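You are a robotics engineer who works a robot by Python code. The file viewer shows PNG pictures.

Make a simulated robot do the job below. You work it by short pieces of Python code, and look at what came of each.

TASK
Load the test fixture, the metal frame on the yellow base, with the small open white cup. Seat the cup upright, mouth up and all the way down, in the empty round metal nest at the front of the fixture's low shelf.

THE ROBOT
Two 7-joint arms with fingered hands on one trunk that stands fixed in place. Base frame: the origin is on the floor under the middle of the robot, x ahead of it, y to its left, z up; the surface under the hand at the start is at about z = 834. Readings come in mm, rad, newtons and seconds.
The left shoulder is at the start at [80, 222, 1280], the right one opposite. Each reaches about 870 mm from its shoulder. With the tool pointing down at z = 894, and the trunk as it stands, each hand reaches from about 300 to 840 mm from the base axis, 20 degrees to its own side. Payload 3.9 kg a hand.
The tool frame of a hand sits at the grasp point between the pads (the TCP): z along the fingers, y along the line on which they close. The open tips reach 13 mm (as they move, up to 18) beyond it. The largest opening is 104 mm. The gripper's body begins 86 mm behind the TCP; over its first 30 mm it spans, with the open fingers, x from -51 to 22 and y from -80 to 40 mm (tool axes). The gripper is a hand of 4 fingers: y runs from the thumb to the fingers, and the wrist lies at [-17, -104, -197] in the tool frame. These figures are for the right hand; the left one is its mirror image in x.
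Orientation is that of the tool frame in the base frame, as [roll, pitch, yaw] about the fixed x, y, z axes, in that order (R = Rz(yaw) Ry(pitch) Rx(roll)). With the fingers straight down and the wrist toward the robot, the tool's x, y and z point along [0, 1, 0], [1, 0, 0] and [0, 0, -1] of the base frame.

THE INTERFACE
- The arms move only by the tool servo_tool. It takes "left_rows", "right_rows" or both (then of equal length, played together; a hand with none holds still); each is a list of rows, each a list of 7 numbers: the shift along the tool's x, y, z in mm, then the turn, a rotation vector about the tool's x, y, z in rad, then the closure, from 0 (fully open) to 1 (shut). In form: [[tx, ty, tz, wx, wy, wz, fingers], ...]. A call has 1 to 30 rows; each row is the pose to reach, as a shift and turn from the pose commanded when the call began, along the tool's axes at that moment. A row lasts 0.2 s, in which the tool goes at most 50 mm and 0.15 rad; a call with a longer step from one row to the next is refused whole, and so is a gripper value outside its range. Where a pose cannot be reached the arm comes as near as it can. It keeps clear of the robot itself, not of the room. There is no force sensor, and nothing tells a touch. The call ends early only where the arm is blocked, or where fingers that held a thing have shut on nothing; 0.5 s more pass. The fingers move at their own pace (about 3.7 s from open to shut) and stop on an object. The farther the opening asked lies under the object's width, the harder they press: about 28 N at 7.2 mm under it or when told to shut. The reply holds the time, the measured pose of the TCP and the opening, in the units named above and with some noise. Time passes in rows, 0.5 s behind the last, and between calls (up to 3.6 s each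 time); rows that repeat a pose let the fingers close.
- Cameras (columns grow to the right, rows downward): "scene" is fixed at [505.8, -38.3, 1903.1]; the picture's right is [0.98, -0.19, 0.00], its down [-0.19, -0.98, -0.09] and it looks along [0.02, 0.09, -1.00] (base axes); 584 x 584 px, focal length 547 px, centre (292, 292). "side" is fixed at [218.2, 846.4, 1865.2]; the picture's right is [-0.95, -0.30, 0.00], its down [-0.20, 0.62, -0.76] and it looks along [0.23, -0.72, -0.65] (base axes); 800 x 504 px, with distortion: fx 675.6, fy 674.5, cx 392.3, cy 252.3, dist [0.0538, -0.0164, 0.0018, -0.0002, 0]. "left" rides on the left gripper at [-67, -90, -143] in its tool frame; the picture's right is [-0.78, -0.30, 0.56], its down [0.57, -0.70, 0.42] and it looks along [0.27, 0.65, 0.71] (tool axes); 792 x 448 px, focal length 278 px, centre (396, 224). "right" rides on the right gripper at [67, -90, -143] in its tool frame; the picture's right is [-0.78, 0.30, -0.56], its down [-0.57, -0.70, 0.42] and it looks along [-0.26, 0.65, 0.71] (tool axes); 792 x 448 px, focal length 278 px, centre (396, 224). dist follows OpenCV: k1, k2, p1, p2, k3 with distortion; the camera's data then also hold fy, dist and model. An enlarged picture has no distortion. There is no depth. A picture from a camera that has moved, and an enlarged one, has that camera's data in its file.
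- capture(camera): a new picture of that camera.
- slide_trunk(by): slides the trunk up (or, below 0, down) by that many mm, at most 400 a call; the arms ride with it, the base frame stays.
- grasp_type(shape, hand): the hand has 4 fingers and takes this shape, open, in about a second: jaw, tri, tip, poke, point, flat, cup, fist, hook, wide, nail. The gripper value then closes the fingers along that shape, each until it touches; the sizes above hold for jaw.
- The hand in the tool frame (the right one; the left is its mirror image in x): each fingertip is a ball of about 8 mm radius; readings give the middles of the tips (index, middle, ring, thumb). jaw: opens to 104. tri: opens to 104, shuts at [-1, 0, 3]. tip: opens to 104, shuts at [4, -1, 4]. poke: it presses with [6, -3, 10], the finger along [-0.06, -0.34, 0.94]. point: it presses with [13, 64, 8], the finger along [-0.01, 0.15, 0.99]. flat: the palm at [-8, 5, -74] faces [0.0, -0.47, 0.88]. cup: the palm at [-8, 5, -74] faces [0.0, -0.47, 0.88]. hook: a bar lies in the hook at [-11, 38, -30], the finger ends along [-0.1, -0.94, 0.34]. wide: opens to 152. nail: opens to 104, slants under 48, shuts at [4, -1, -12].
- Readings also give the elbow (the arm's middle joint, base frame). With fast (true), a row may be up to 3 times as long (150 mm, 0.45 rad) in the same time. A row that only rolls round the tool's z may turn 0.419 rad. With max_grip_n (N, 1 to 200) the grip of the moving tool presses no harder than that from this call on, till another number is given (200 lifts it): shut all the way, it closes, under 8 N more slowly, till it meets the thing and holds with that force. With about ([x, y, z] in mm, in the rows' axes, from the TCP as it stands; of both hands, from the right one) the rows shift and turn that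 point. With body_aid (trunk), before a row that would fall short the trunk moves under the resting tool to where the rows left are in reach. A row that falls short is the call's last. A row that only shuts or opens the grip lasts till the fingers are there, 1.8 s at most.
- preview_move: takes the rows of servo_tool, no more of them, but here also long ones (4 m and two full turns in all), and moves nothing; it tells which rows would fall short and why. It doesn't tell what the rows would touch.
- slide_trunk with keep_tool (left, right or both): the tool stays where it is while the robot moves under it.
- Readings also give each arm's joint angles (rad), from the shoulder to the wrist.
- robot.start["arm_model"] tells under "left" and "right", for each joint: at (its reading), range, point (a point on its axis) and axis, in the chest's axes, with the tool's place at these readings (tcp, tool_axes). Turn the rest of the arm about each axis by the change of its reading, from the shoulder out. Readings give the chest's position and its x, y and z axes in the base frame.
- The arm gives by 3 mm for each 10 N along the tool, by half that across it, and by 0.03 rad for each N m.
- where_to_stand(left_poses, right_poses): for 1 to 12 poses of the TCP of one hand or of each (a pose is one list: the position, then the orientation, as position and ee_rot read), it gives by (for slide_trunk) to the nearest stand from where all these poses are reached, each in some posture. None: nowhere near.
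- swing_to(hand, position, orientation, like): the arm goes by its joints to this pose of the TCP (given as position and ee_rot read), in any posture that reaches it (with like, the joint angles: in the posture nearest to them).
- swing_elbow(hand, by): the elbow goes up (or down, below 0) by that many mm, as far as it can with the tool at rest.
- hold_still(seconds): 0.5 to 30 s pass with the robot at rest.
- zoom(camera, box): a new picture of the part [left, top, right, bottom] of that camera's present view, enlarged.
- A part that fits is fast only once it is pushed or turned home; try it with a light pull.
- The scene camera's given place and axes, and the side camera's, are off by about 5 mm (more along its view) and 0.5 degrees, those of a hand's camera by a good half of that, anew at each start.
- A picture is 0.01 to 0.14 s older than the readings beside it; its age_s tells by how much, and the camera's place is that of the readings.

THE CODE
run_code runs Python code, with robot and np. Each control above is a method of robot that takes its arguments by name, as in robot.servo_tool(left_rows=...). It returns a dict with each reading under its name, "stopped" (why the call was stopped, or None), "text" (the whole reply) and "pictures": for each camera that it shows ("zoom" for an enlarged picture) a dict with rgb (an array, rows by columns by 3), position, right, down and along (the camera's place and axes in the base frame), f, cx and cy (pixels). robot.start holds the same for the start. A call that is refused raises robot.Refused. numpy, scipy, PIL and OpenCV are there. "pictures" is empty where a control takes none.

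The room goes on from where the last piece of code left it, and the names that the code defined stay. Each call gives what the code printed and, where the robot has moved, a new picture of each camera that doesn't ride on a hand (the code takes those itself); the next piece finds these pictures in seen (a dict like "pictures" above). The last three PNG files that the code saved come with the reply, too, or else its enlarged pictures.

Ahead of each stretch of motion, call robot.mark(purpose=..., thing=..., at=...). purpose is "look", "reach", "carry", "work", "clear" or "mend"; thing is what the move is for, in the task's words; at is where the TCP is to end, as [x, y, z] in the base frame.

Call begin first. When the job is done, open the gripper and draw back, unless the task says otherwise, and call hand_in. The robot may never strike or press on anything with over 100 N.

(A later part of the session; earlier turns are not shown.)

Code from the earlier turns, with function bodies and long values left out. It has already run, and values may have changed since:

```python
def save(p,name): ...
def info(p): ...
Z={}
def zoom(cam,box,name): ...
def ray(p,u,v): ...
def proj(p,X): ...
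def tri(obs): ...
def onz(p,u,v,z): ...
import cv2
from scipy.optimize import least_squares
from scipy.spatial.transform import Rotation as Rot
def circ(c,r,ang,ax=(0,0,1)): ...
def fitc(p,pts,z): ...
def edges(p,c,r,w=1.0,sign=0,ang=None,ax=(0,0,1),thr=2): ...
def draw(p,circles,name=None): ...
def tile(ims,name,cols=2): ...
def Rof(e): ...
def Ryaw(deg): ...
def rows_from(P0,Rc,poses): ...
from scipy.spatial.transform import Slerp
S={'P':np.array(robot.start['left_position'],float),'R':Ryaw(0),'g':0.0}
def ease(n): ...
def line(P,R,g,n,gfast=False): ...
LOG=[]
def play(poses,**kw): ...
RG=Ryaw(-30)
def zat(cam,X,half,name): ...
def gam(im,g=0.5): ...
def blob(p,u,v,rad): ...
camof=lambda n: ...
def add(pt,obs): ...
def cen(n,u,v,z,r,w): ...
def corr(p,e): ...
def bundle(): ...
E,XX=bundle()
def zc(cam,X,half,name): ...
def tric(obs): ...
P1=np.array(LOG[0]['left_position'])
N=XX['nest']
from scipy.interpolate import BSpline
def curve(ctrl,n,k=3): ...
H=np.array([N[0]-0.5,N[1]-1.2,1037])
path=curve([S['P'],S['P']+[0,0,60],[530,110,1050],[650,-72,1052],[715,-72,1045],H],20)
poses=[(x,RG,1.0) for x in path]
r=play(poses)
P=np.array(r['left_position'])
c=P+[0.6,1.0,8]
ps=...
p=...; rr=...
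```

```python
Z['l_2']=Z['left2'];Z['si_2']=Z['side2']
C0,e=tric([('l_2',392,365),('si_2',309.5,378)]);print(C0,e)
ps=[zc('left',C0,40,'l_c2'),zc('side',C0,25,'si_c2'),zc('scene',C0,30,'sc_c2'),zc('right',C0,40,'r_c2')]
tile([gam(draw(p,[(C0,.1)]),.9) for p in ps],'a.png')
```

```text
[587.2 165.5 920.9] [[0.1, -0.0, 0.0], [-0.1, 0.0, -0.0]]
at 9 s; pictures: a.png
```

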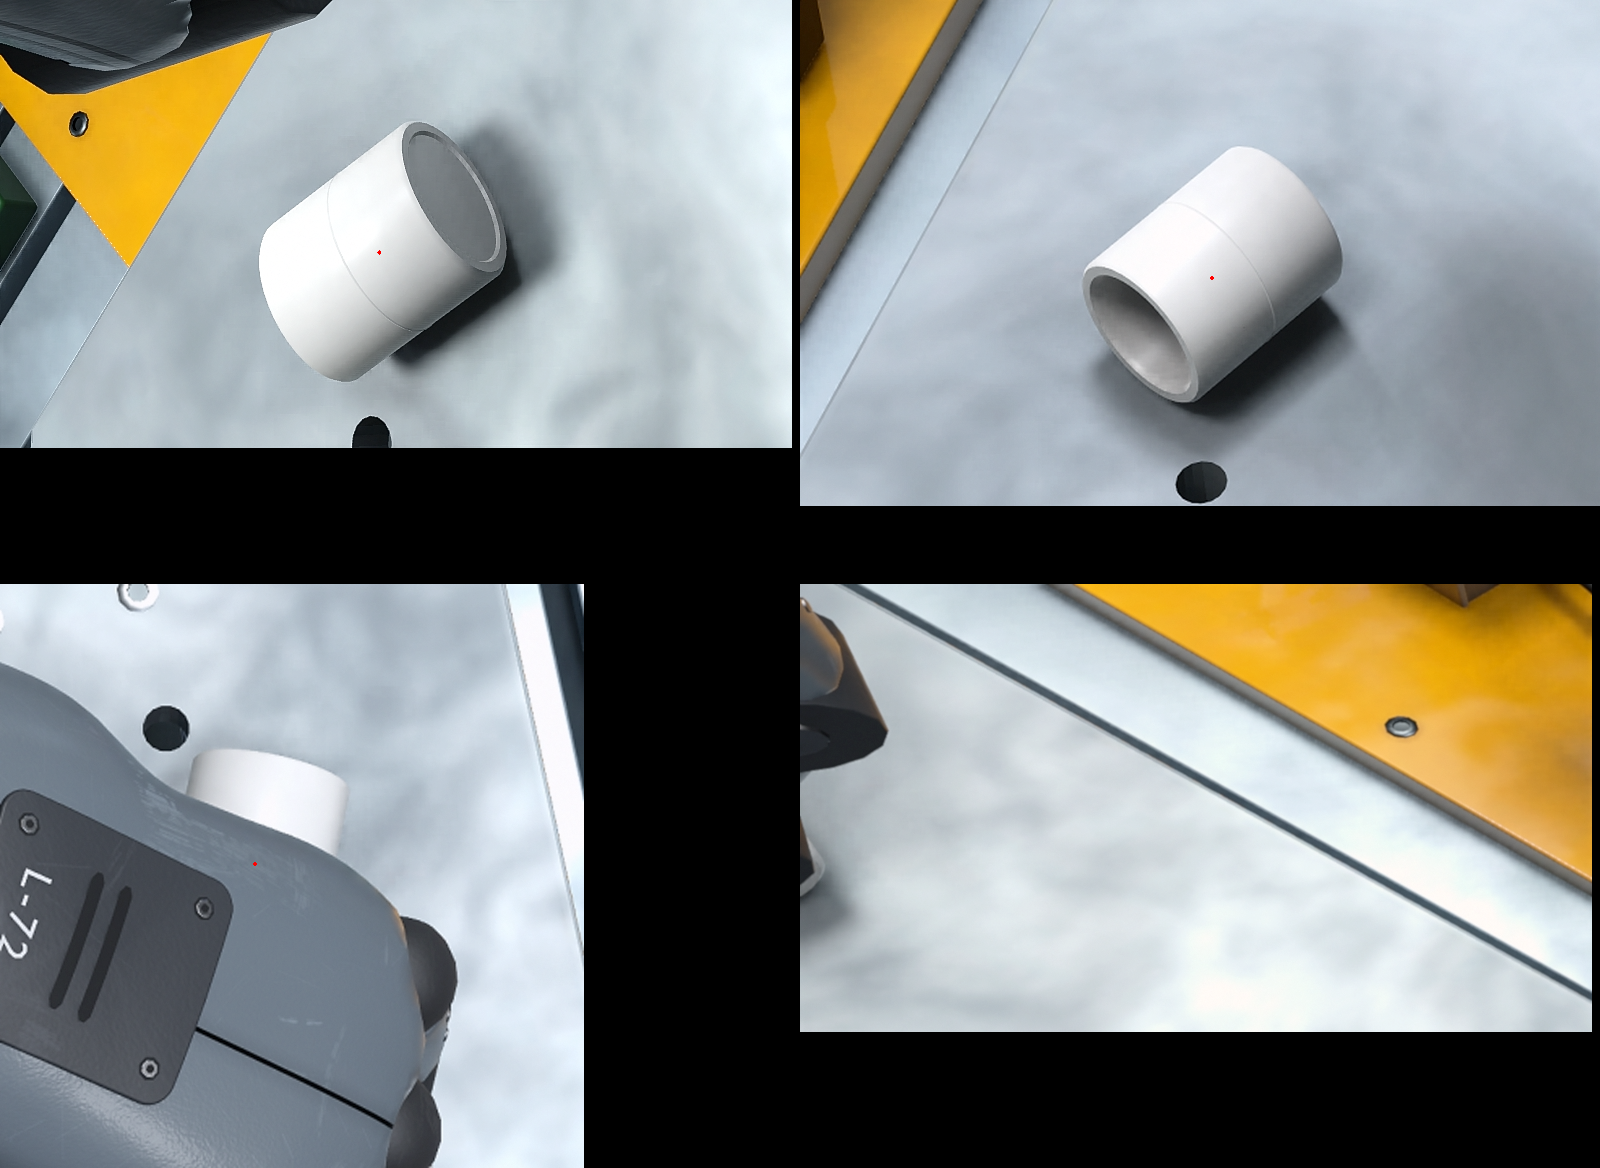

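```python
pl,ps_=corr(Z['l_c2'],E['left']),corr(Z['si_c2'],E['side'])
Bc=onz(pl,454,197,922); Mc=onz(ps_,341,334,922)
print('bottom',Bc.round(1),'mouth',Mc.round(1),np.linalg.norm(Mc-Bc))
# silhouette fit of a lying cylinder in both views
def hull_pts(p,C,a):
    an=np.linspace(0,2*np.pi,120,endpoint=False)
    U=np.vstack([proj(p,circ(C+s*17.0*a,15,an,a)) for s in (-1,1)]+[proj(p,circ(C+s*17.5*a,14.5,an,a)) for s in (-1,1)])
    return cv2.convexHull(U.astype(np.float32))
sil=[(pl,[(259,262),(268,230),(335,176),(400,127),(415,121),(470,158),(506,243),(498,275),(430,325),(362,376),(343,381),(285,338)]),
     (ps_,[(283,285),(290,266),(360,208),(428,151),(443,146),(505,182),(542,257),(535,283),(470,339),(400,396),(384,402),(318,362)])]
for use in ([0],[1],[0,1]):
    def f(q):
        a=np.array([np.cos(q[2]),np.sin(q[2]),0]);C=np.array([q[0],q[1],922])
        return [cv2.pointPolygonTest(hull_pts(sil[i][0],C,a),(float(u),float(v)),True) for i in use for u,v in sil[i][1]]
    s=least_squares(f,[587,165.5,1.13],diff_step=[2e-4,1e-3,5e-3]);print(use,s.x[:2].round(2),np.degrees(s.x[2]).round(1),np.abs(s.fun).mean().round(2))
CL=np.array([*s.x[:2],922.]);yawL=np.degrees(s.x[2])-90
def Rlean(yaw,lean): return Ryaw(yaw)@Rot.from_euler('y',-lean,degrees=True).as_matrix()  # lean>0: wrist toward tool +x
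RP=Rlean(yawL,12);print(RP.round(2))
rr=LOG[-1];S['P']=np.array(rr['left_position'],float);S['R']=Rof(rr['left_ee_rot']);S['g']=1.0
GP=CL-RP@np.array([1.0,0,3.5])
for yaw2 in (yawL,-45,-60):
  for xy in ((560,130),):
    poses=[(GP+[0,0,40],RP,.5),(GP,RP,.5),([*xy,930],Rlean(yaw2,-60),.5),([*xy,934],RG,.5)]
    print(yaw2,xy,robot.preview_move(left_rows=rows_from(S['P'],S['R'],poses))['text'])
    R2=Rlean(yaw2,-60);print(' cam',(np.array([*xy,929])+R2@[-67,-90,-143]).round(0),'wrist',(np.array([*xy,929])+R2@[17,-104,-197]).round(0))
```

```text
bottom [579.3 148.5 922. ] mouth [593.7 181.3 922. ] 35.79594667667789
[0] [586.36 164.05] 66.5 1.21
[1] [586.86 165.45] 67.0 1.44
[0, 1] [586.72 164.77] 66.6 2.15
[[ 0.39  0.92 -0.08]
 [ 0.9  -0.4  -0.19]
 [-0.21  0.   -0.98]]
-23.38320087469951 (560, 130) every row is in reach
left fingertips at the last pose, as now bent (base frame): [[560.0, 122.0, 930.0], [567.0, 139.0, 930.0], [577.0, 155.0, 934.0], [554.0, 134.0, 932.0]]
 cam [415.  21. 942.] wrist [ 400.   22. 1042.]
-45 (560, 130) every row is in reach
left fingertips at the last pose, as now bent (base frame): [[560.0, 122.0, 930.0], [567.0, 139.0, 930.0], [577.0, 155.0, 934.0], [554.0, 134.0, 932.0]]
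 cam [385.  82. 942.] wrist [ 372.   89. 1042.]
-60 (560, 130) every row is in reach
left fingertips at the last pose, as now bent (base frame): [[560.0, 122.0, 930.0], [567.0, 139.0, 930.0], [577.0, 155.0, 934.0], [554.0, 134.0, 932.0]]
 cam [379. 129. 942.] wrist [ 368.  139. 1042.]
at 9 s; pictures: scene, side
```

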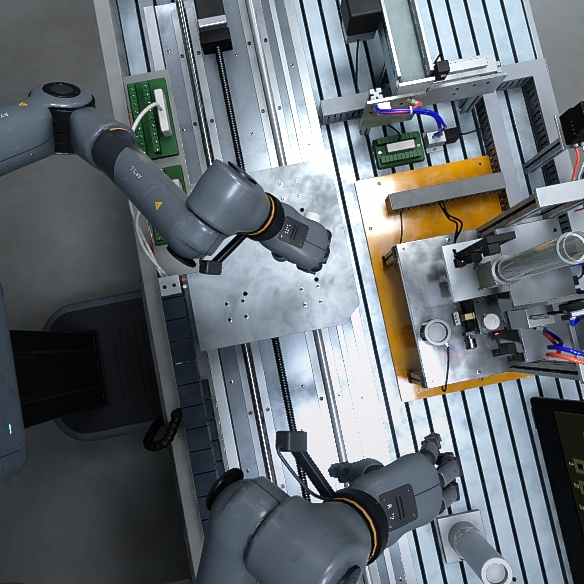

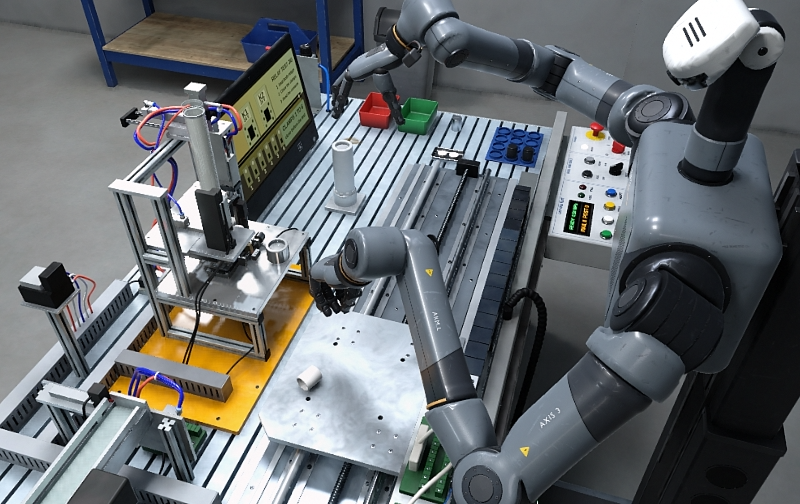

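```python
GP=CL-RP@np.array([1.0,0,3.2])
robot.mark(purpose='mend',thing='small open white cup, lying on its side',at=GP.tolist())
n=12
path=curve([S['P'],[570,135,1010],GP-RP[:,2]*60,GP-RP[:,2]*30,GP],n)
sl=Slerp([0,1],Rot.from_matrix([S['R'],RP]))
poses=[(x,sl(min(1,s*1.3)).as_matrix(),0.54) for x,s in zip(path,ease(n))]
print(path.round(0))
r=play(poses,max_grip_n=3)
aL=Ryaw(yawL)[:,0]
ps=[zc('left',CL,45,'l_g2'),zc('side',CL,30,'si_g2'),zc('side',[330,220,930],70,'si_tb'),zc('scene',[330,220,930],80,'sc_tb')]
tile([gam(draw(p,[(CL+aL*17.5,14.5,aL),(CL,15,aL),(CL-aL*17.5,14.5,aL)]),.7) for p in ps],'a.png')
```

```text
[[ 550.   88. 1038.]
 [ 553.   95. 1033.]
 [ 558.  106. 1027.]
 [ 564.  120. 1019.]
 [ 571.  135. 1009.]
 [ 578.  150.  998.]
 [ 585.  163.  985.]
 [ 589.  170.  967.]
 [ 588.  169.  950.]
 [ 588.  167.  937.]
 [ 587.  165.  928.]
 [ 587.  164.  925.]]
cmd [586.6 164.5 925.3] stopped None
time: 11.6
left_position: [585.7, 165.9, 924.9]
left_ee_rot: [-3.139, 0.205, 1.16]
left_finger_gap: 47.2
left_shape: jaw
left_fingertips: [[-10.1, 30.4, 4.0], [11.2, 32.2, 3.4], [32.0, 31.9, -0.5], [0.5, -33.5, 2.9]]
left_joint angles: [0.304, 0.627, -0.4, 1.833, 0.784, -1.143, 0.234]
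left_elbow: [186.9, 374.7, 1058.3]
left joints allow a turn about the tool's z of: [3.142, -1.745]
trunk travel left (down, up): [-731.0, 209.0]
chest position: [0.7, -0.5, 1278.0]
chest axes: [[1.0, 0.0, -0.0002], [0.0, 1.0, 0.0], [0.0002, 0.0, 1.0]]
at 12 s; pictures: scene, side, a.png
```

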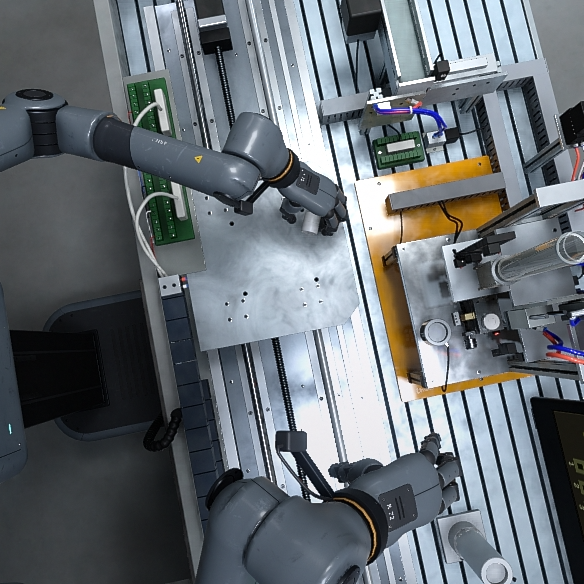

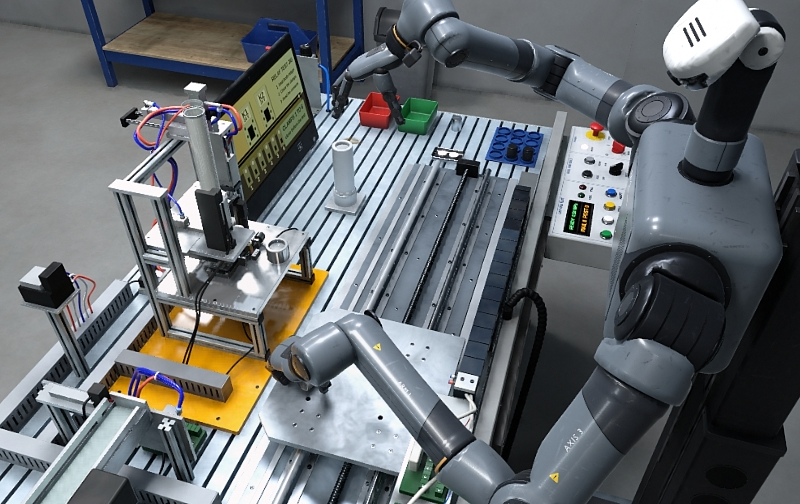

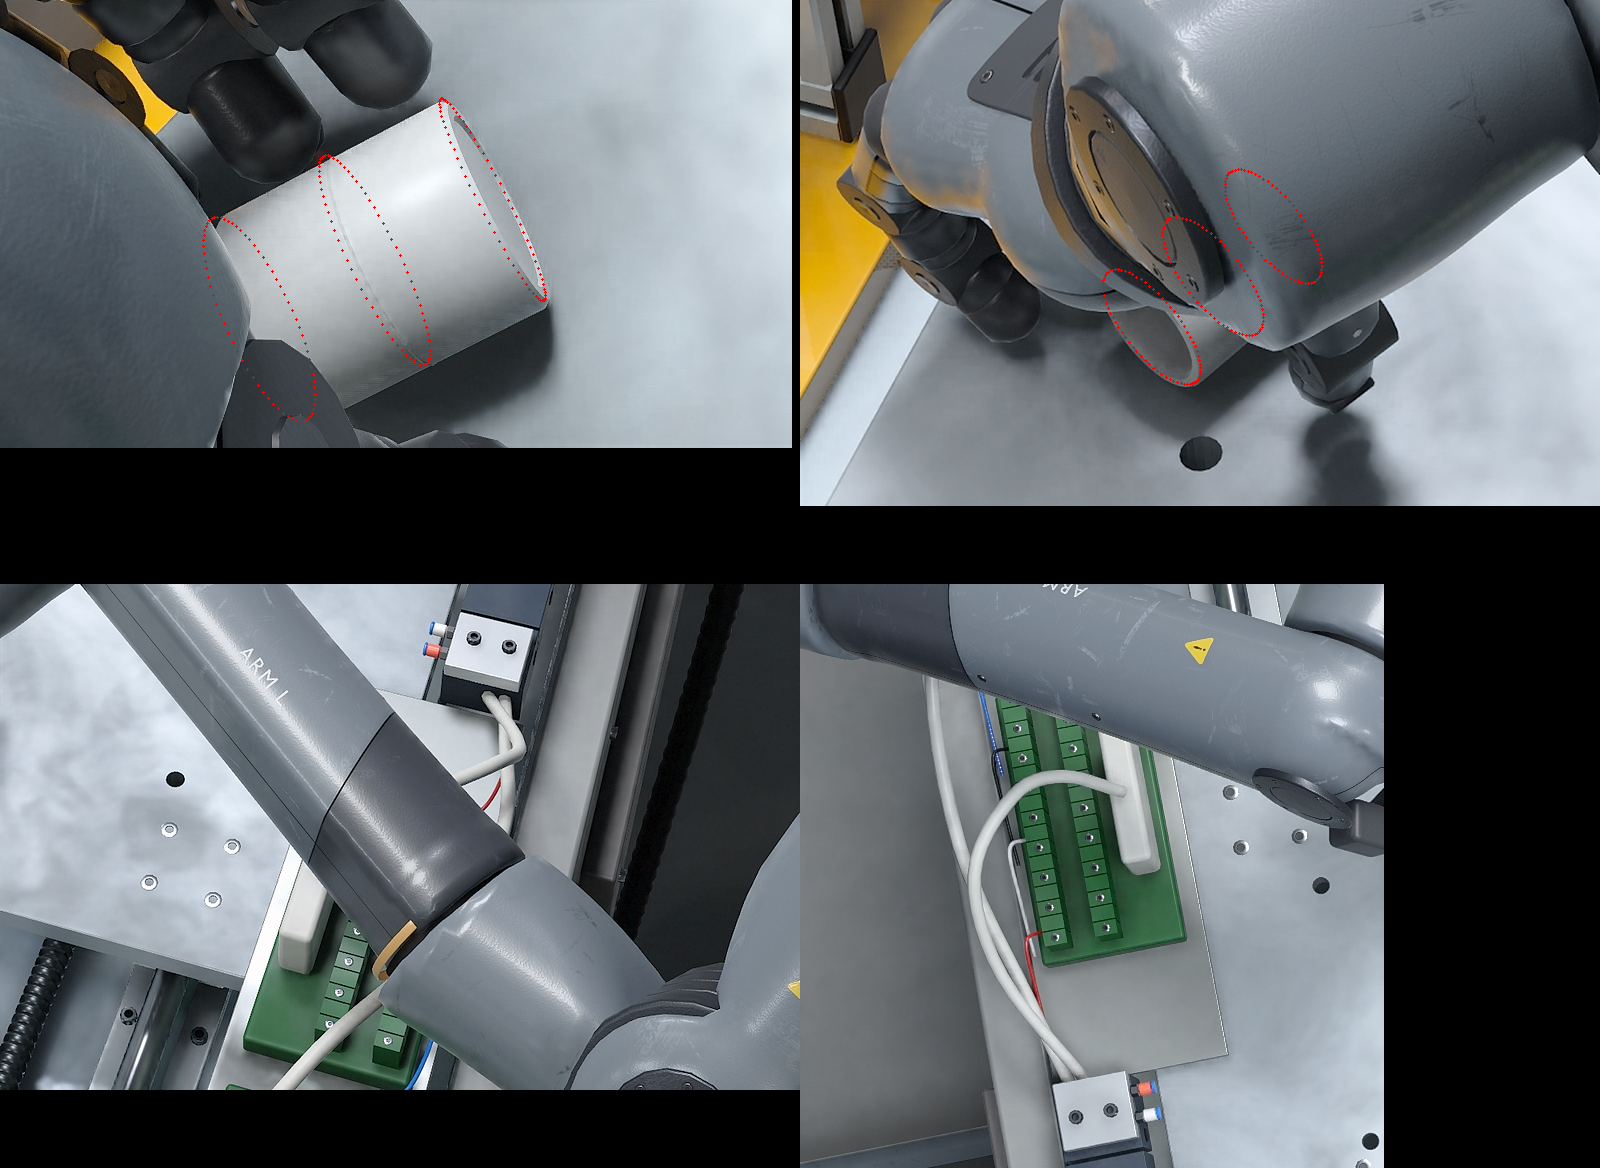

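```python
print('block',tric([('sc_tb',275,533),('si_tb',509,62)]),'cable',tric([('sc_tb',175,290),('si_tb',518,164)]))
S['P']=np.array(r['left_position'],float)
GP=S['P']+RP@np.array([-0.8,1.6,0.1])
r=play([(GP,RP,0.60),(GP,RP,0.76)],max_grip_n=3)
ps=[zc('left',CL,45,'l_g3'),zc('scene',CL,25,'sc_g3')]
tile([gam(draw(p,[(CL+aL*17.5,14.5,aL),(CL,15,aL),(CL-aL*17.5,14.5,aL)]),.7) for p in ps],'a.png')
```

```text
block (array([310.8, 100.5, 939.9]), [[-0.4, -0.1, 0.1], [0.4, 0.1, -0.1]]) cable (array([ 293.8,  207.4, 1005.8]), [[4.6, 1.5, -0.7], [-4.6, -1.5, 0.7]])
cmd [586.8 164.5 925. ] stopped None
time: 13.0
left_position: [586.7, 163.3, 926.1]
left_ee_rot: [-3.139, 0.205, 1.16]
left_finger_gap: 29.4
left_shape: jaw
left_fingertips: [[-9.3, 21.2, 3.1], [11.1, 20.9, 3.9], [30.4, 17.2, 0.0], [-0.1, -21.5, 1.7]]
left_joint angles: [0.311, 0.623, -0.401, 1.829, 0.782, -1.143, 0.237]
left_elbow: [185.7, 373.0, 1059.3]
left joints allow a turn about the tool's z of: [3.142, -1.745]
trunk travel left (down, up): [-731.0, 209.0]
chest position: [0.7, -0.5, 1278.0]
chest axes: [[1.0, 0.0, -0.0002], [0.0, 1.0, 0.0], [0.0002, 0.0, 1.0]]
at 13 s; pictures: scene, side, a.png
```

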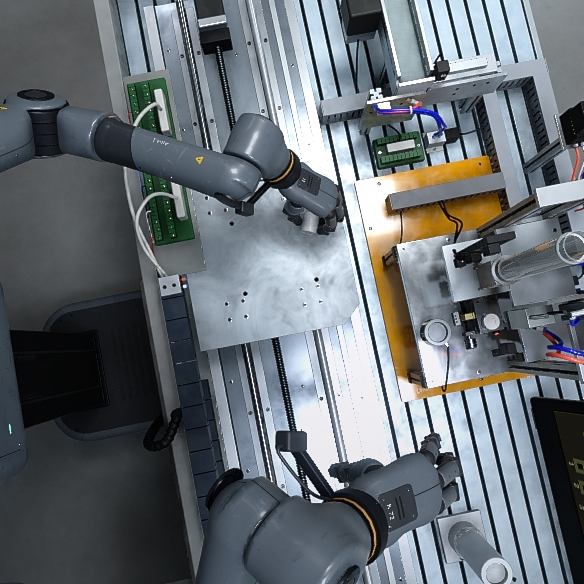

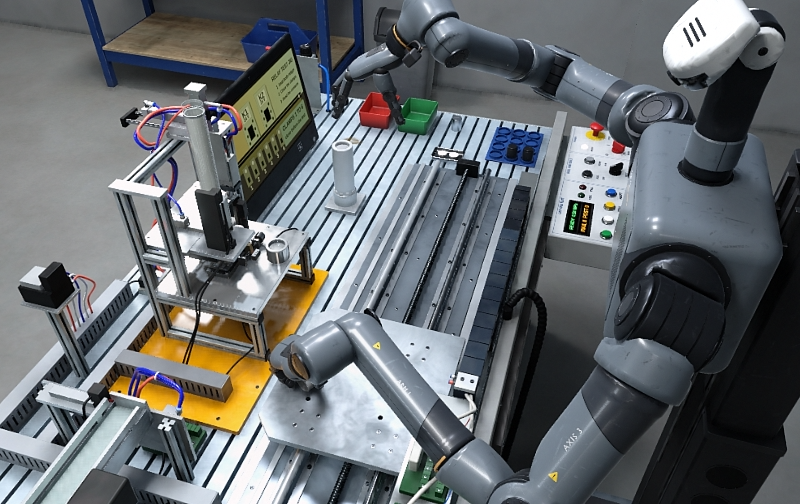

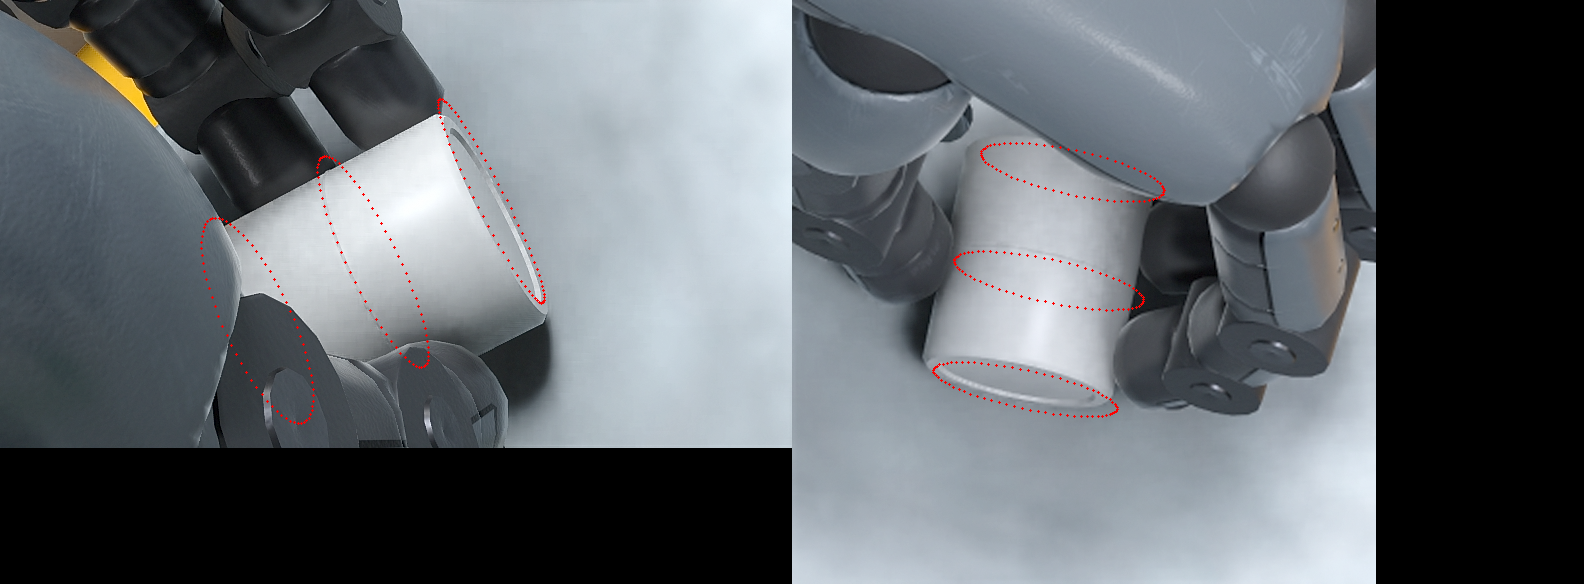

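```python
pa,pb=corr(Z['sc_tb'],E['scene']),corr(Z['si_tb'],E['side'])
scpts=[(322,208),(285,195),(255,191),(215,205),(185,245),(173,295),(182,350),(215,415),(265,490)]
im=gam(Z['si_tb']['rgb'],.8).copy()
for z,col in ((950,(255,0,0)),(970,(0,200,0)),(990,(0,0,255)),(1010,(255,0,255))):
    for uv in scpts:
        u,v=proj(pb,onz(pa,*uv,z))[0];cv2.circle(im,(int(u),int(v)),3,col,-1)
print([onz(pa,*uv,990).round(0).tolist() for uv in scpts])
im2=Z['side2']['rgb'][370:490,400:520].astype(np.uint8);im3=Z['si_g_full']['rgb'][370:490,400:520].astype(np.uint8)
o=[]
for i_ in (im2,im3):
    i_=cv2.resize(i_,None,fx=4,fy=4,interpolation=cv2.INTER_CUBIC)
    for z,col in ((970,(0,200,0)),(990,(0,0,255)),(1010,(255,0,255))):
        for uv in scpts:
            u,v=proj(corr(Z['side2'],E['side']),onz(pa,*uv,z))[0];cv2.circle(i_,(int((u-400)*4),int((v-370)*4)),2,col,-1)
    o.append(i_)
tile([im]+o,'a.png',3)
Sh=np.array([80,222,1280.]);
for xy in ((570,145),(590,110)):
    W=np.array([*xy,929])+Rlean(yawL,-60)@[17,-104,-197];d=np.linalg.norm(W-Sh);u=(W-Sh)/d;al=(290**2-352**2+d*d)/2/d;rad=np.sqrt(290**2-al*al)
    dn=np.array([0,0,-1.]);dn-=u*(dn@u);dn/=np.linalg.norm(dn);lf=np.cross(u,dn)
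    print(xy,W.round(0),[(Sh+al*u+rad*(np.cos(t)*dn+np.sin(t)*lf)).round(0).tolist() for t in np.radians([0,20,40,60])])
```

```text
[[368.0, 238.0, 990.0], [352.0, 247.0, 990.0], [339.0, 252.0, 990.0], [320.0, 249.0, 990.0], [303.0, 233.0, 990.0], [294.0, 211.0, 990.0], [293.0, 185.0, 990.0], [303.0, 152.0, 990.0], [320.0, 113.0, 990.0]]
(570, 145) [ 410.   37. 1042.] [[106.0, 207.0, 992.0], [151.0, 272.0, 1003.0], [203.0, 322.0, 1037.0], [256.0, 350.0, 1088.0]]
(590, 110) [ 430.    2. 1042.] [[134.0, 188.0, 997.0], [179.0, 246.0, 1008.0], [228.0, 291.0, 1040.0], [277.0, 316.0, 1090.0]]
at 13 s; pictures: none, as the robot has not moved
```

View /workdir/runs/start0/a.png

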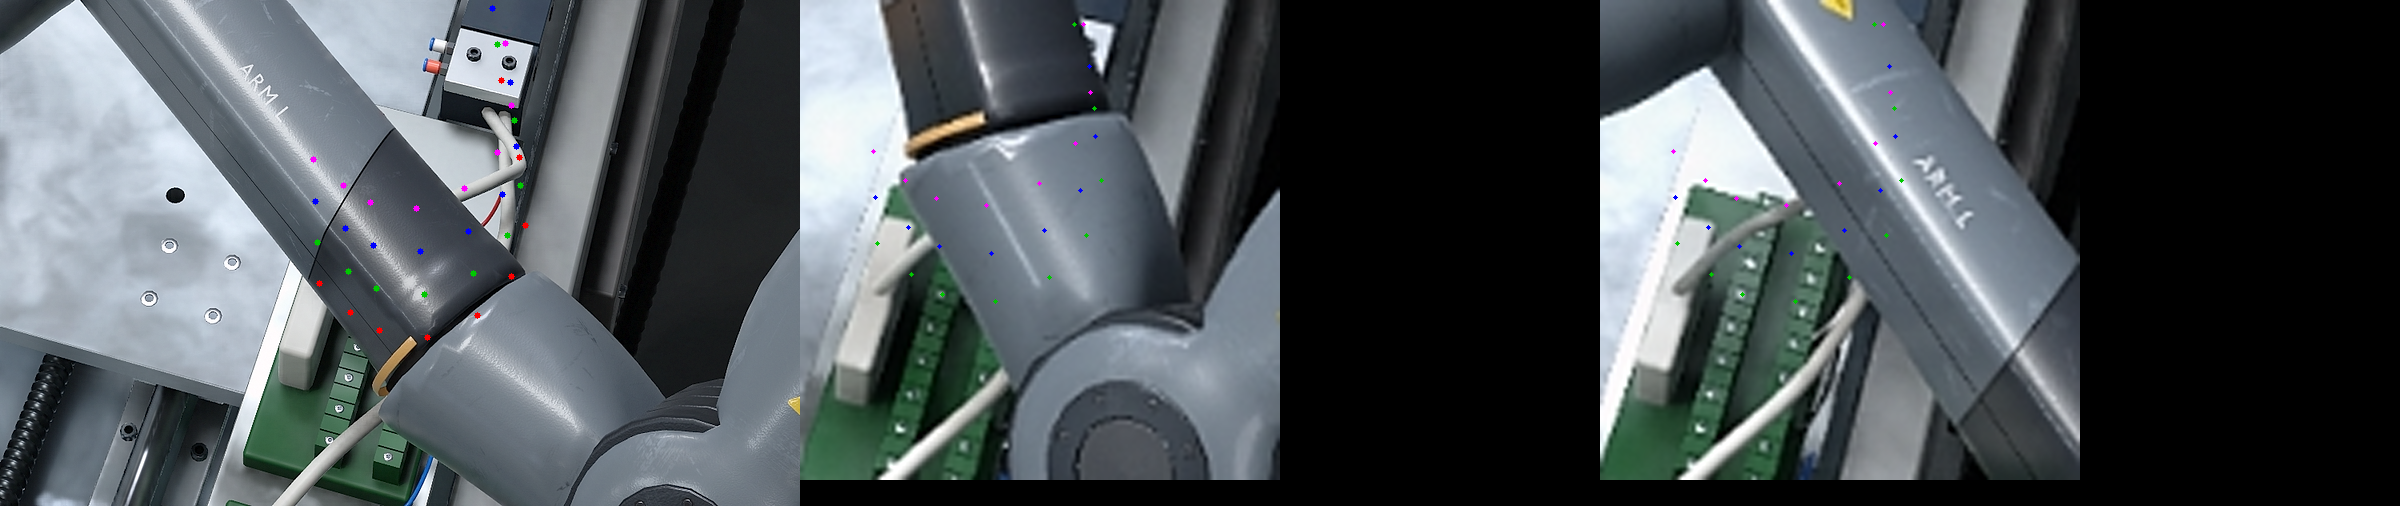

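```python
CT=np.array([0.8,-0.3,3.3])   # cup centre in tool frame
Cs=S['P']+S['R']@CT
def roll_poses(C0,C1,l0,l1,y0,y1,n,g,bump=0,zfast=1):
    out=[]
    for k,s in enumerate(ease(n)):
        R=Rlean(y0+(y1-y0)*s,l0+(l1-l0)*s);C=np.array(C0)+(np.array(C1)-C0)*s
        t=min(1,(k+1)/n*zfast);C[2]=C0[2]+(C1[2]-C0[2])*t*t*(3-2*t)+bump*np.sin(np.pi*s)
        out.append((C-R@CT,R,g))
    return out
C1=np.array([578,138,940.])
poses=roll_poses(Cs,C1,12,-38,yawL,yawL,9,0.76,zfast=2.2)
robot.mark(purpose='mend',thing='small open white cup: stand it upright on the plate',at=[575,130,930])
r=play(poses)
P=np.array(r['left_position']);R=Rof(r['left_ee_rot']);aT=RP.T@aL
def cupdraw(C,a): return [(C+a*17.5,14.5,a),(C,15,a),(C-a*17.5,14.5,a)]
Cc=P+R@CT
ps=[zc('left',Cc,45,'l_g4'),zc('side',Cc,25,'si_g4'),zc('scene',Cc,25,'sc_g4')]
tile([gam(draw(p,cupdraw(Cc,R@aT)),.7) for p in ps],'b.png')
```

```text
cmd [577.2 135.4 942.1] stopped None
time: 15.1
left_position: [576.5, 135.1, 942.2]
left_ee_rot: [3.142, -0.664, 1.159]
left_finger_gap: 28.5
left_shape: jaw
left_fingertips: [[-9.3, 21.2, 3.1], [11.1, 20.9, 3.9], [29.7, 15.7, 0.5], [-0.1, -21.5, 1.7]]
left_joint angles: [0.456, 0.559, -0.92, 1.861, -0.173, -1.435, 0.449]
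left_elbow: [221.1, 346.3, 1057.2]
left joints allow a turn about the tool's z of: [4.014, -1.745]
trunk travel left (down, up): [-731.0, 209.0]
chest position: [0.7, -0.5, 1278.0]
chest axes: [[1.0, 0.0, -0.0001], [0.0, 1.0, 0.0], [0.0001, 0.0, 1.0]]
at 15 s; pictures: scene, side, b.png
```

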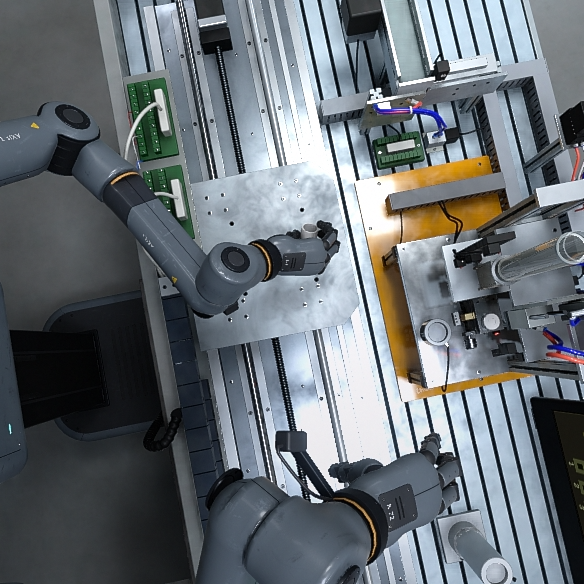

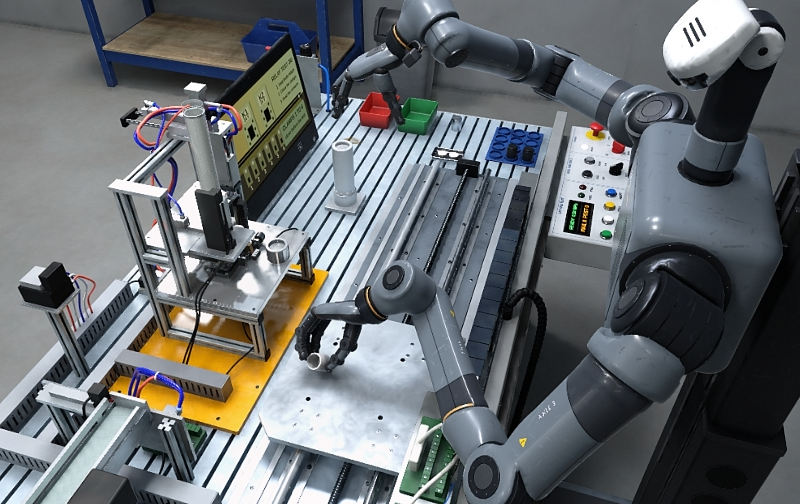

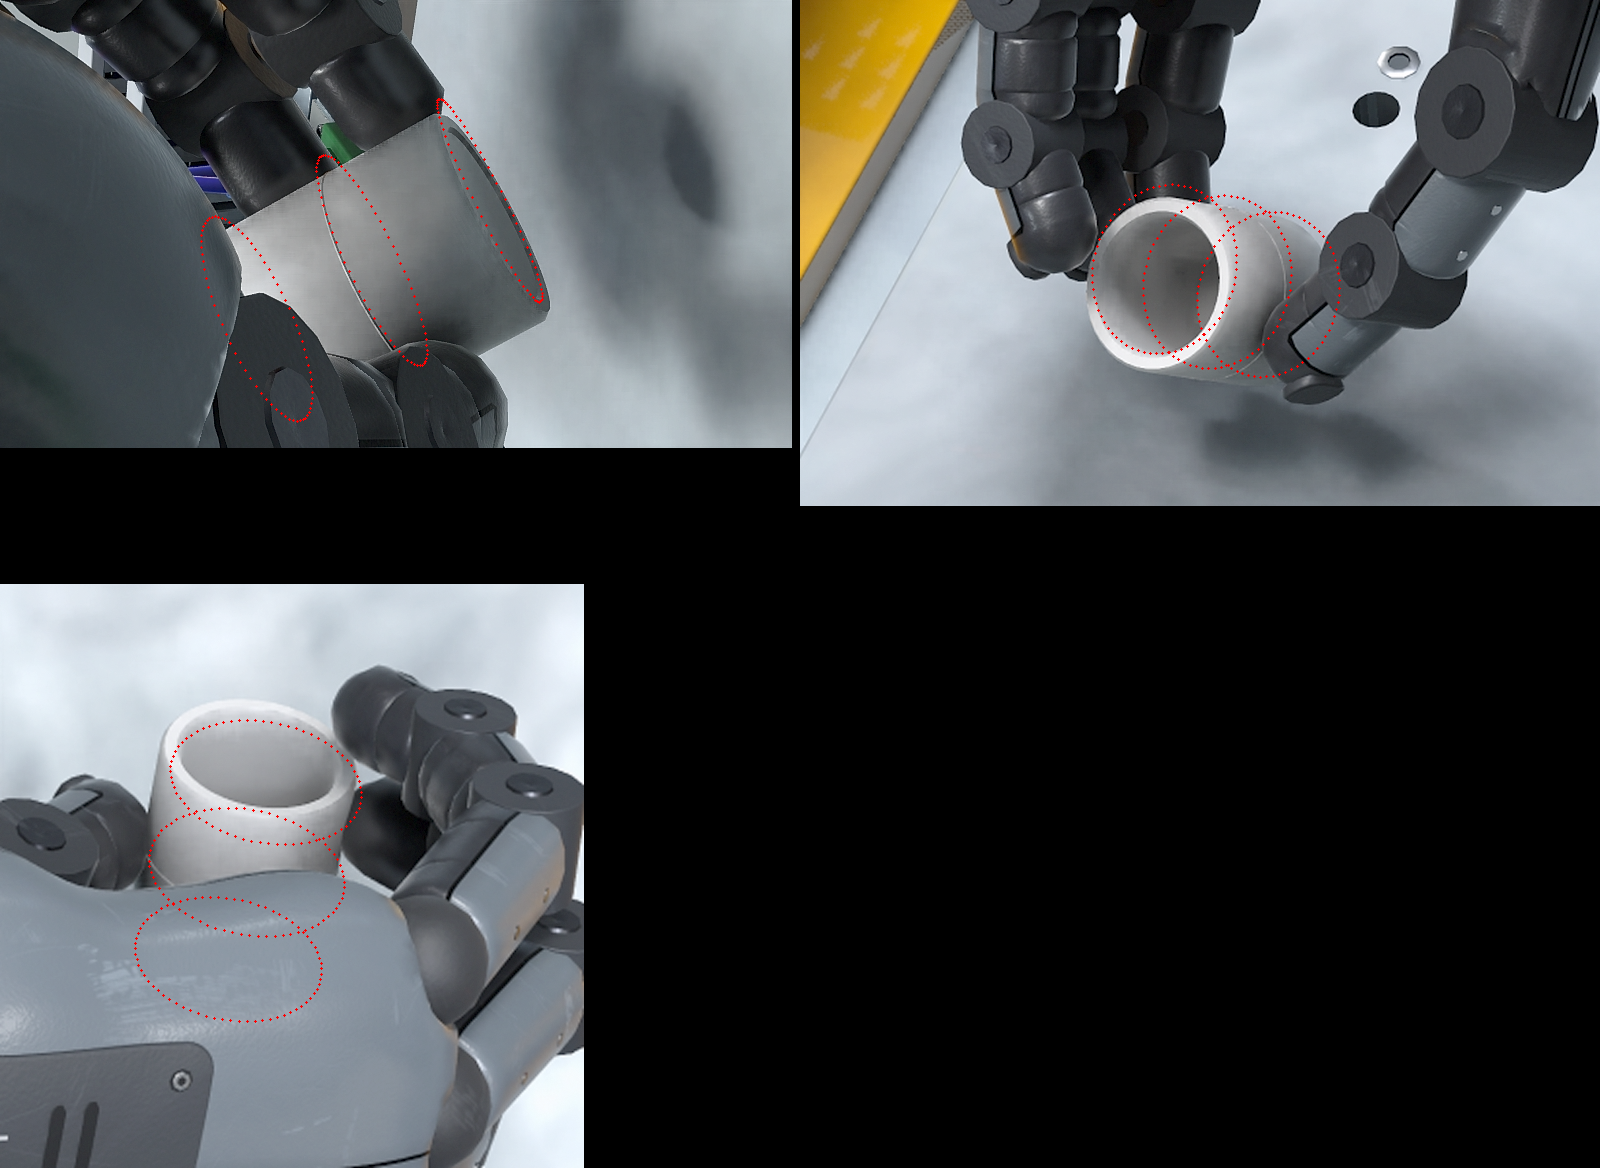

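```python
def plane_pts(p,pts,c,a):
    out=[]
    for u,v in pts:
        o,d=ray(p,u,v);out.append(o+d*((c-o)@a)/(d@a))
    return np.array(out)
def fit_rim(views,c,a,r=12.5,ws=(2.0,1.2,0.8)):
    c=np.array(c,float);a=np.array(a,float)
    for w in ws:
        Ed=[edges(p,c,r,w,1,ax=a,thr=20) for p in views]
        e1=np.cross(a,[1,0,0]);e1/=np.linalg.norm(e1);e2=np.cross(a,e1)
        def un(q):
            aa=a+q[3]*e1+q[4]*e2;return q[:3],aa/np.linalg.norm(aa)
        def f(q):
            cc,aa=un(q);res=[]
            for i,(p,e) in enumerate(zip(views,Ed)):
                off=q[5+2*i]*np.array(p['right'])+q[6+2*i]*np.array(p['down'])
                res+=list((np.linalg.norm(plane_pts(p,e,cc+off,aa)-cc-off,axis=1)-r)/0.1)
            return np.r_[res,q[5:]/1.5]
        s=least_squares(f,np.r_[c,0,0,np.zeros(2*len(views))],loss='cauchy');c,a=un(s.x)
    print('offs',s.x[5:].round(2),'med',np.median(abs(s.fun))*0.1,[len(e) for e in Ed])
    return c,a
M0,e=tric([('si_g4',357,283),('sc_g4',260,174)]);print(M0,e)
M,a=fit_rim(ps[1:],M0,R@Rot.from_euler('y',-5,degrees=True).apply(aT))
Cn=M-17.5*a
print('axis',a.round(3),'elev',np.degrees(np.arcsin(a[2])).round(1),'centre',Cn.round(1),'tool',(R.T@(Cn-P)).round(1),(R.T@a).round(3))
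def diffim(a,b):
    A=a['rgb'].astype(float).mean(2);B=b['rgb'].astype(float).mean(2);return gam(np.dstack([A,B,B]),.7)
tile([gam(draw(p,cupdraw(Cn,a)),.7) for p in ps]+[diffim(Z['l_g3'],Z['l_g4'])],'c.png');print(Z['l_g3']['cx'],Z['l_g3']['cy'],Z['l_g4']['cx'],Z['l_g4']['cy'])
```

```text
[581.6 151.6 954. ] [[-0.0, -0.0, -0.0], [0.0, 0.0, 0.0]]
offs [ 0.08 -0.1  -0.2  -0.65] med 0.04017379705916113 [83, 10]
axis [0.25  0.62  0.744] elev 48.1 centre [579.  137.6 936.4] tool [-1.   1.3  6.6] [ 0.985 -0.019 -0.174]
386.0 -59.7 386.0 -59.7
at 15 s; pictures: c.png
```

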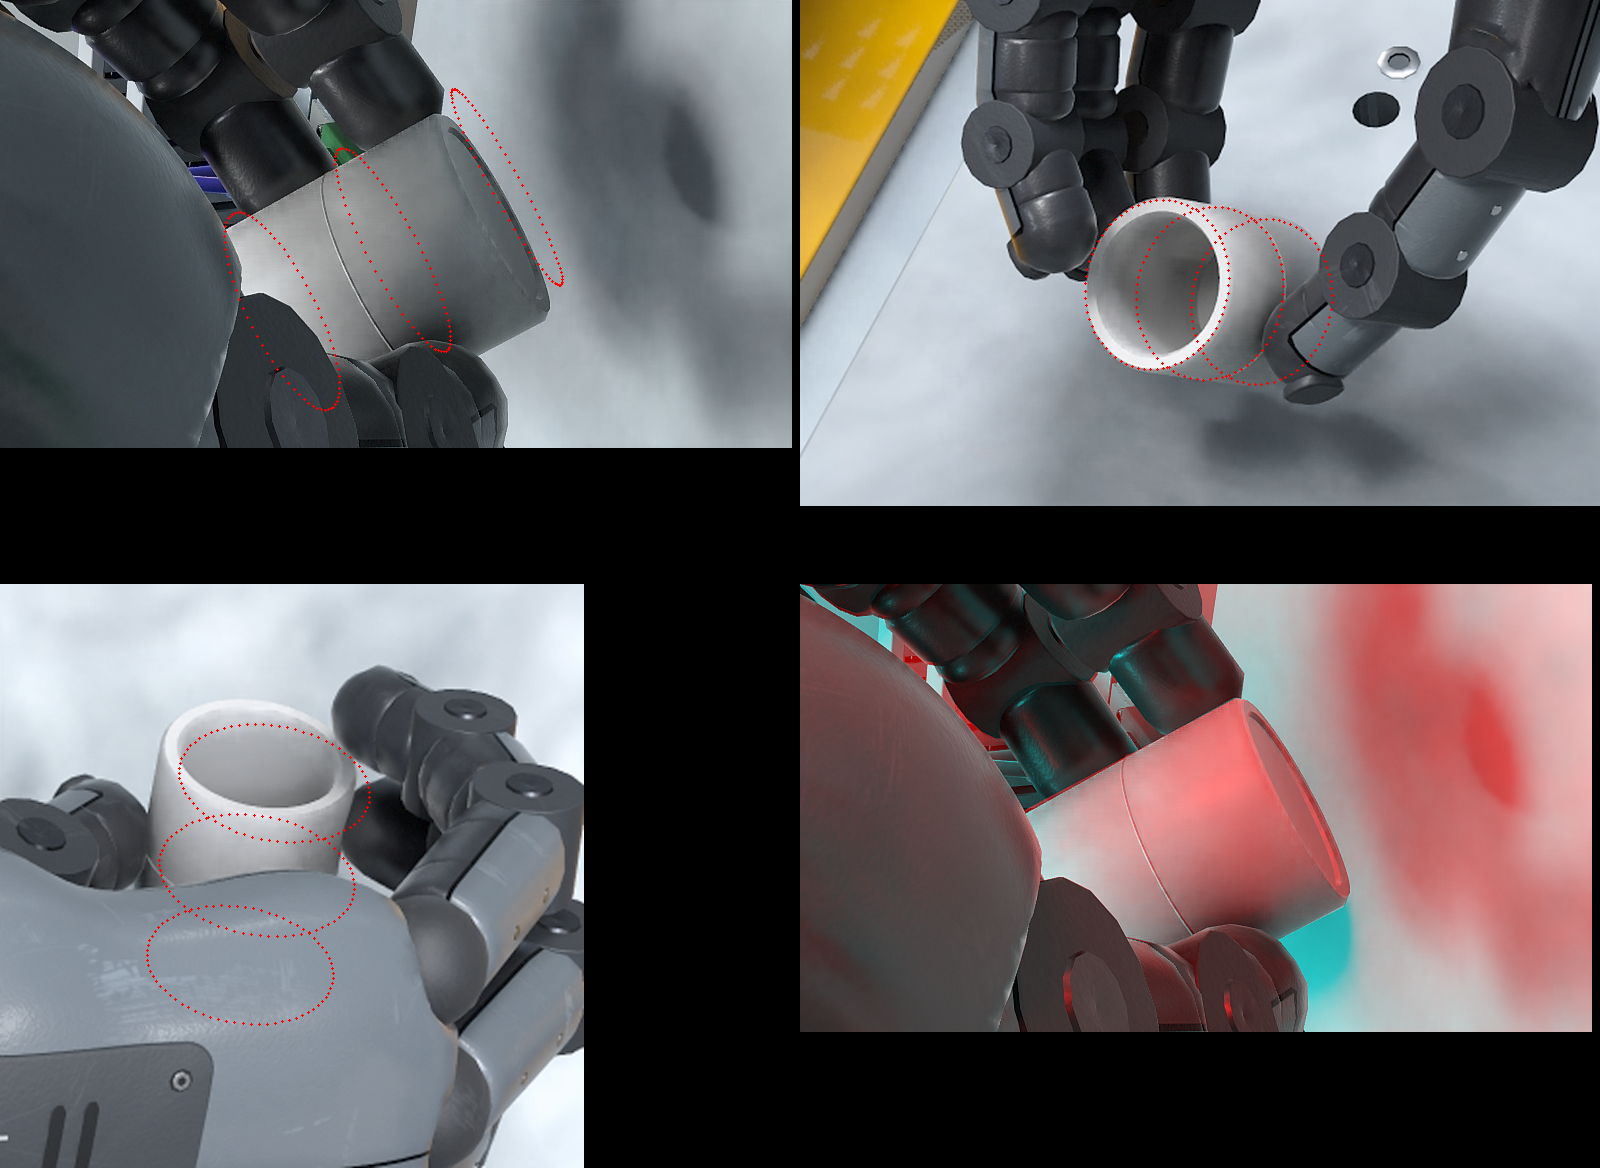

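```python
AM=robot.start['arm_model']['left'];q0=np.array(AM['at']);pts_=np.array(AM['point']);axs=np.array(AM['axis'])
def fk(q):
    Rm=np.eye(3);t=np.zeros(3);J=[]
    for i in range(7):
        J.append((Rm@pts_[i]+t+[0,-1,1277.7],Rm@axs[i]))
        Ri=Rot.from_rotvec(axs[i]*(q[i]-q0[i])).as_matrix();t=Rm@(pts_[i]-Ri@pts_[i])+t;Rm=Rm@Ri
    return Rm@AM['tcp']+t+[0,-1,1277.7],Rm@np.array(AM['tool_axes']).T,J
def track(q,poses):
    q=np.array(q,float)
    for Pt,Rt,_ in poses:
        for it in range(6):
            Pq,Rq,J=fk(q);Jm=np.array([np.r_[np.cross(a,Pq-p)/1000,a] for p,a in J]).T
            q+=np.linalg.pinv(Jm)@np.r_[(Pt-Pq)/1000,Rot.from_matrix(Rt@Rq.T).as_rotvec()]
    return q
qa=track(LOG[-2]['left_joint angles'],poses);print(qa.round(3),LOG[-1]['left_joint angles'],fk(qa)[2][3][0].round(0))
cable=np.array([onz(pa,*uv,z) for uv,z in zip(scpts,(965,995,1007,1010,1008,1000,985,960,930))])
def clear(q):
    J=fk(q)[2];A,B=J[3][0],J[5][0];t=np.clip((cable-A)@(B-A)/((B-A)@(B-A)),0,1)
    return A.round(0),B.round(0),np.linalg.norm(cable-A-np.outer(t,B-A),axis=1).min().round(0)
qn=np.array(LOG[-1]['left_joint angles']);print('now',clear(qn))
CT=np.array([3.2,-1.5,3.8]);Cs=S['P']+S['R']@CT
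for xy,yw in (((577,135),yawL),((555,100),yawL),((585,105),yawL),((585,105),-10),((590,100),0),((530,90),yawL),((540,100),-35)):
    ps2=roll_poses(Cs,np.array([*xy,928.7]),-38,-60,yawL,yw,6,0.76)
    q=track(qn,ps2);print(xy,yw,clear(q),q.round(2),'cam',(ps2[-1][0]+ps2[-1][1]@[-67,-90,-143]).round(0))
```

```text
[ 0.463  0.565 -0.923  1.859 -0.162 -1.437  0.456] [0.456, 0.559, -0.92, 1.861, -0.173, -1.435, 0.449] [ 223.  345. 1059.]
now (array([ 221.,  344., 1058.]), array([ 437.,   77., 1107.]), np.float64(70.0))
(577, 135) -23.38320087469951 (array([ 239.,  318., 1057.]), array([ 416.,   23., 1041.]), np.float64(45.0)) [ 0.54  0.49 -1.15  1.65 -0.47 -1.54  0.48] cam [431.  21. 941.]
(555, 100) -23.38320087469951 (array([ 241.,  297., 1050.]), array([ 394.,  -12., 1041.]), np.float64(48.0)) [ 0.55  0.41 -1.2   1.64 -0.5  -1.62  0.49] cam [409. -14. 941.]
(585, 105) -23.38320087469951 (array([ 253.,  292., 1057.]), array([ 424.,   -7., 1041.]), np.float64(48.0)) [ 0.59  0.4  -1.17  1.56 -0.46 -1.56  0.49] cam [439.  -9. 941.]
(585, 105) -10 (array([ 267.,  248., 1059.]), array([ 455.,  -41., 1041.]), np.float64(54.0)) [ 0.65  0.26 -1.14  1.37 -0.42 -1.73  0.57] cam [470. -39. 941.]
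(590, 100) 0 (array([ 280.,  209., 1069.]), array([ 487.,  -67., 1041.]), np.float64(69.0)) [ 0.73  0.13 -1.1   1.17 -0.38 -1.81  0.64] cam [502. -62. 941.]
(530, 90) -23.38320087469951 (array([ 233.,  295., 1044.]), array([ 369.,  -22., 1041.]), np.float64(49.0)) [ 0.52  0.4  -1.23  1.69 -0.53 -1.68  0.49] cam [384. -24. 941.]
(540, 100) -35 (array([ 220.,  337., 1053.]), array([ 360.,   22., 1041.]), np.float64(51.0)) [ 0.48  0.55 -1.22  1.81 -0.54 -1.47  0.43] cam [374.  18. 941.]
at 15 s; pictures: none, as the robot has not moved
```

```python
C2=np.array([586,108,928.2])
poses=roll_poses(Cs,C2,-38,-64,yawL,-3,8,0.76,bump=3)
q=track(qn,poses);print(clear(q),q.round(2),'cam',(poses[-1][0]+poses[-1][1]@[-67,-90,-143]).round(0))
print(min(clear(track(qn,poses[:k]))[2] for k in range(1,9)))
r=play(poses)
P=np.array(r['left_position']);R=Rof(r['left_ee_rot']);aT=np.array([np.cos(.157),0,-np.sin(.157)])
Cc=P+R@CT
ps=[zc('left',Cc,45,'l_g5'),zc('side',Cc,25,'si_g5'),zc('scene',Cc,25,'sc_g5')]
tile([gam(draw(p,cupdraw(Cc,R@aT)),.8) for p in ps],'d.png')
```

```text
(array([ 276.,  220., 1065.]), array([ 474.,  -61., 1028.]), np.float64(63.0)) [ 0.71  0.17 -1.15  1.2  -0.42 -1.81  0.61] cam [489. -50. 929.]
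53.0
cmd [587.2 103.1 927. ] stopped stopped in row 3 (left hand): the arm was blocked; the commanded pose is now the measured one
time: 16.1
left_position: [578.0, 133.7, 942.5]
left_ee_rot: [3.137, -0.69, 1.182]
left_finger_gap: 28.5
left_shape: jaw
left_fingertips: [[-9.3, 21.2, 3.1], [11.1, 20.9, 3.9], [29.7, 15.7, 0.5], [-0.1, -21.5, 1.7]]
left_joint angles: [0.468, 0.541, -0.934, 1.836, -0.201, -1.457, 0.463]
left_elbow: [224.2, 338.1, 1055.7]
left joints allow a turn about the tool's z of: [4.014, -1.745]
trunk travel left (down, up): [-731.0, 209.0]
chest position: [-0.8, 0.3, 1279.2]
chest axes: [[1.0, 0.0001, 0.0004], [-0.0001, 1.0, 0.0003], [-0.0004, -0.0003, 1.0]]
stopped in row 3 (left hand): the arm was blocked; the commanded pose is now the measured one
at 16 s; pictures: scene, side, d.png
```

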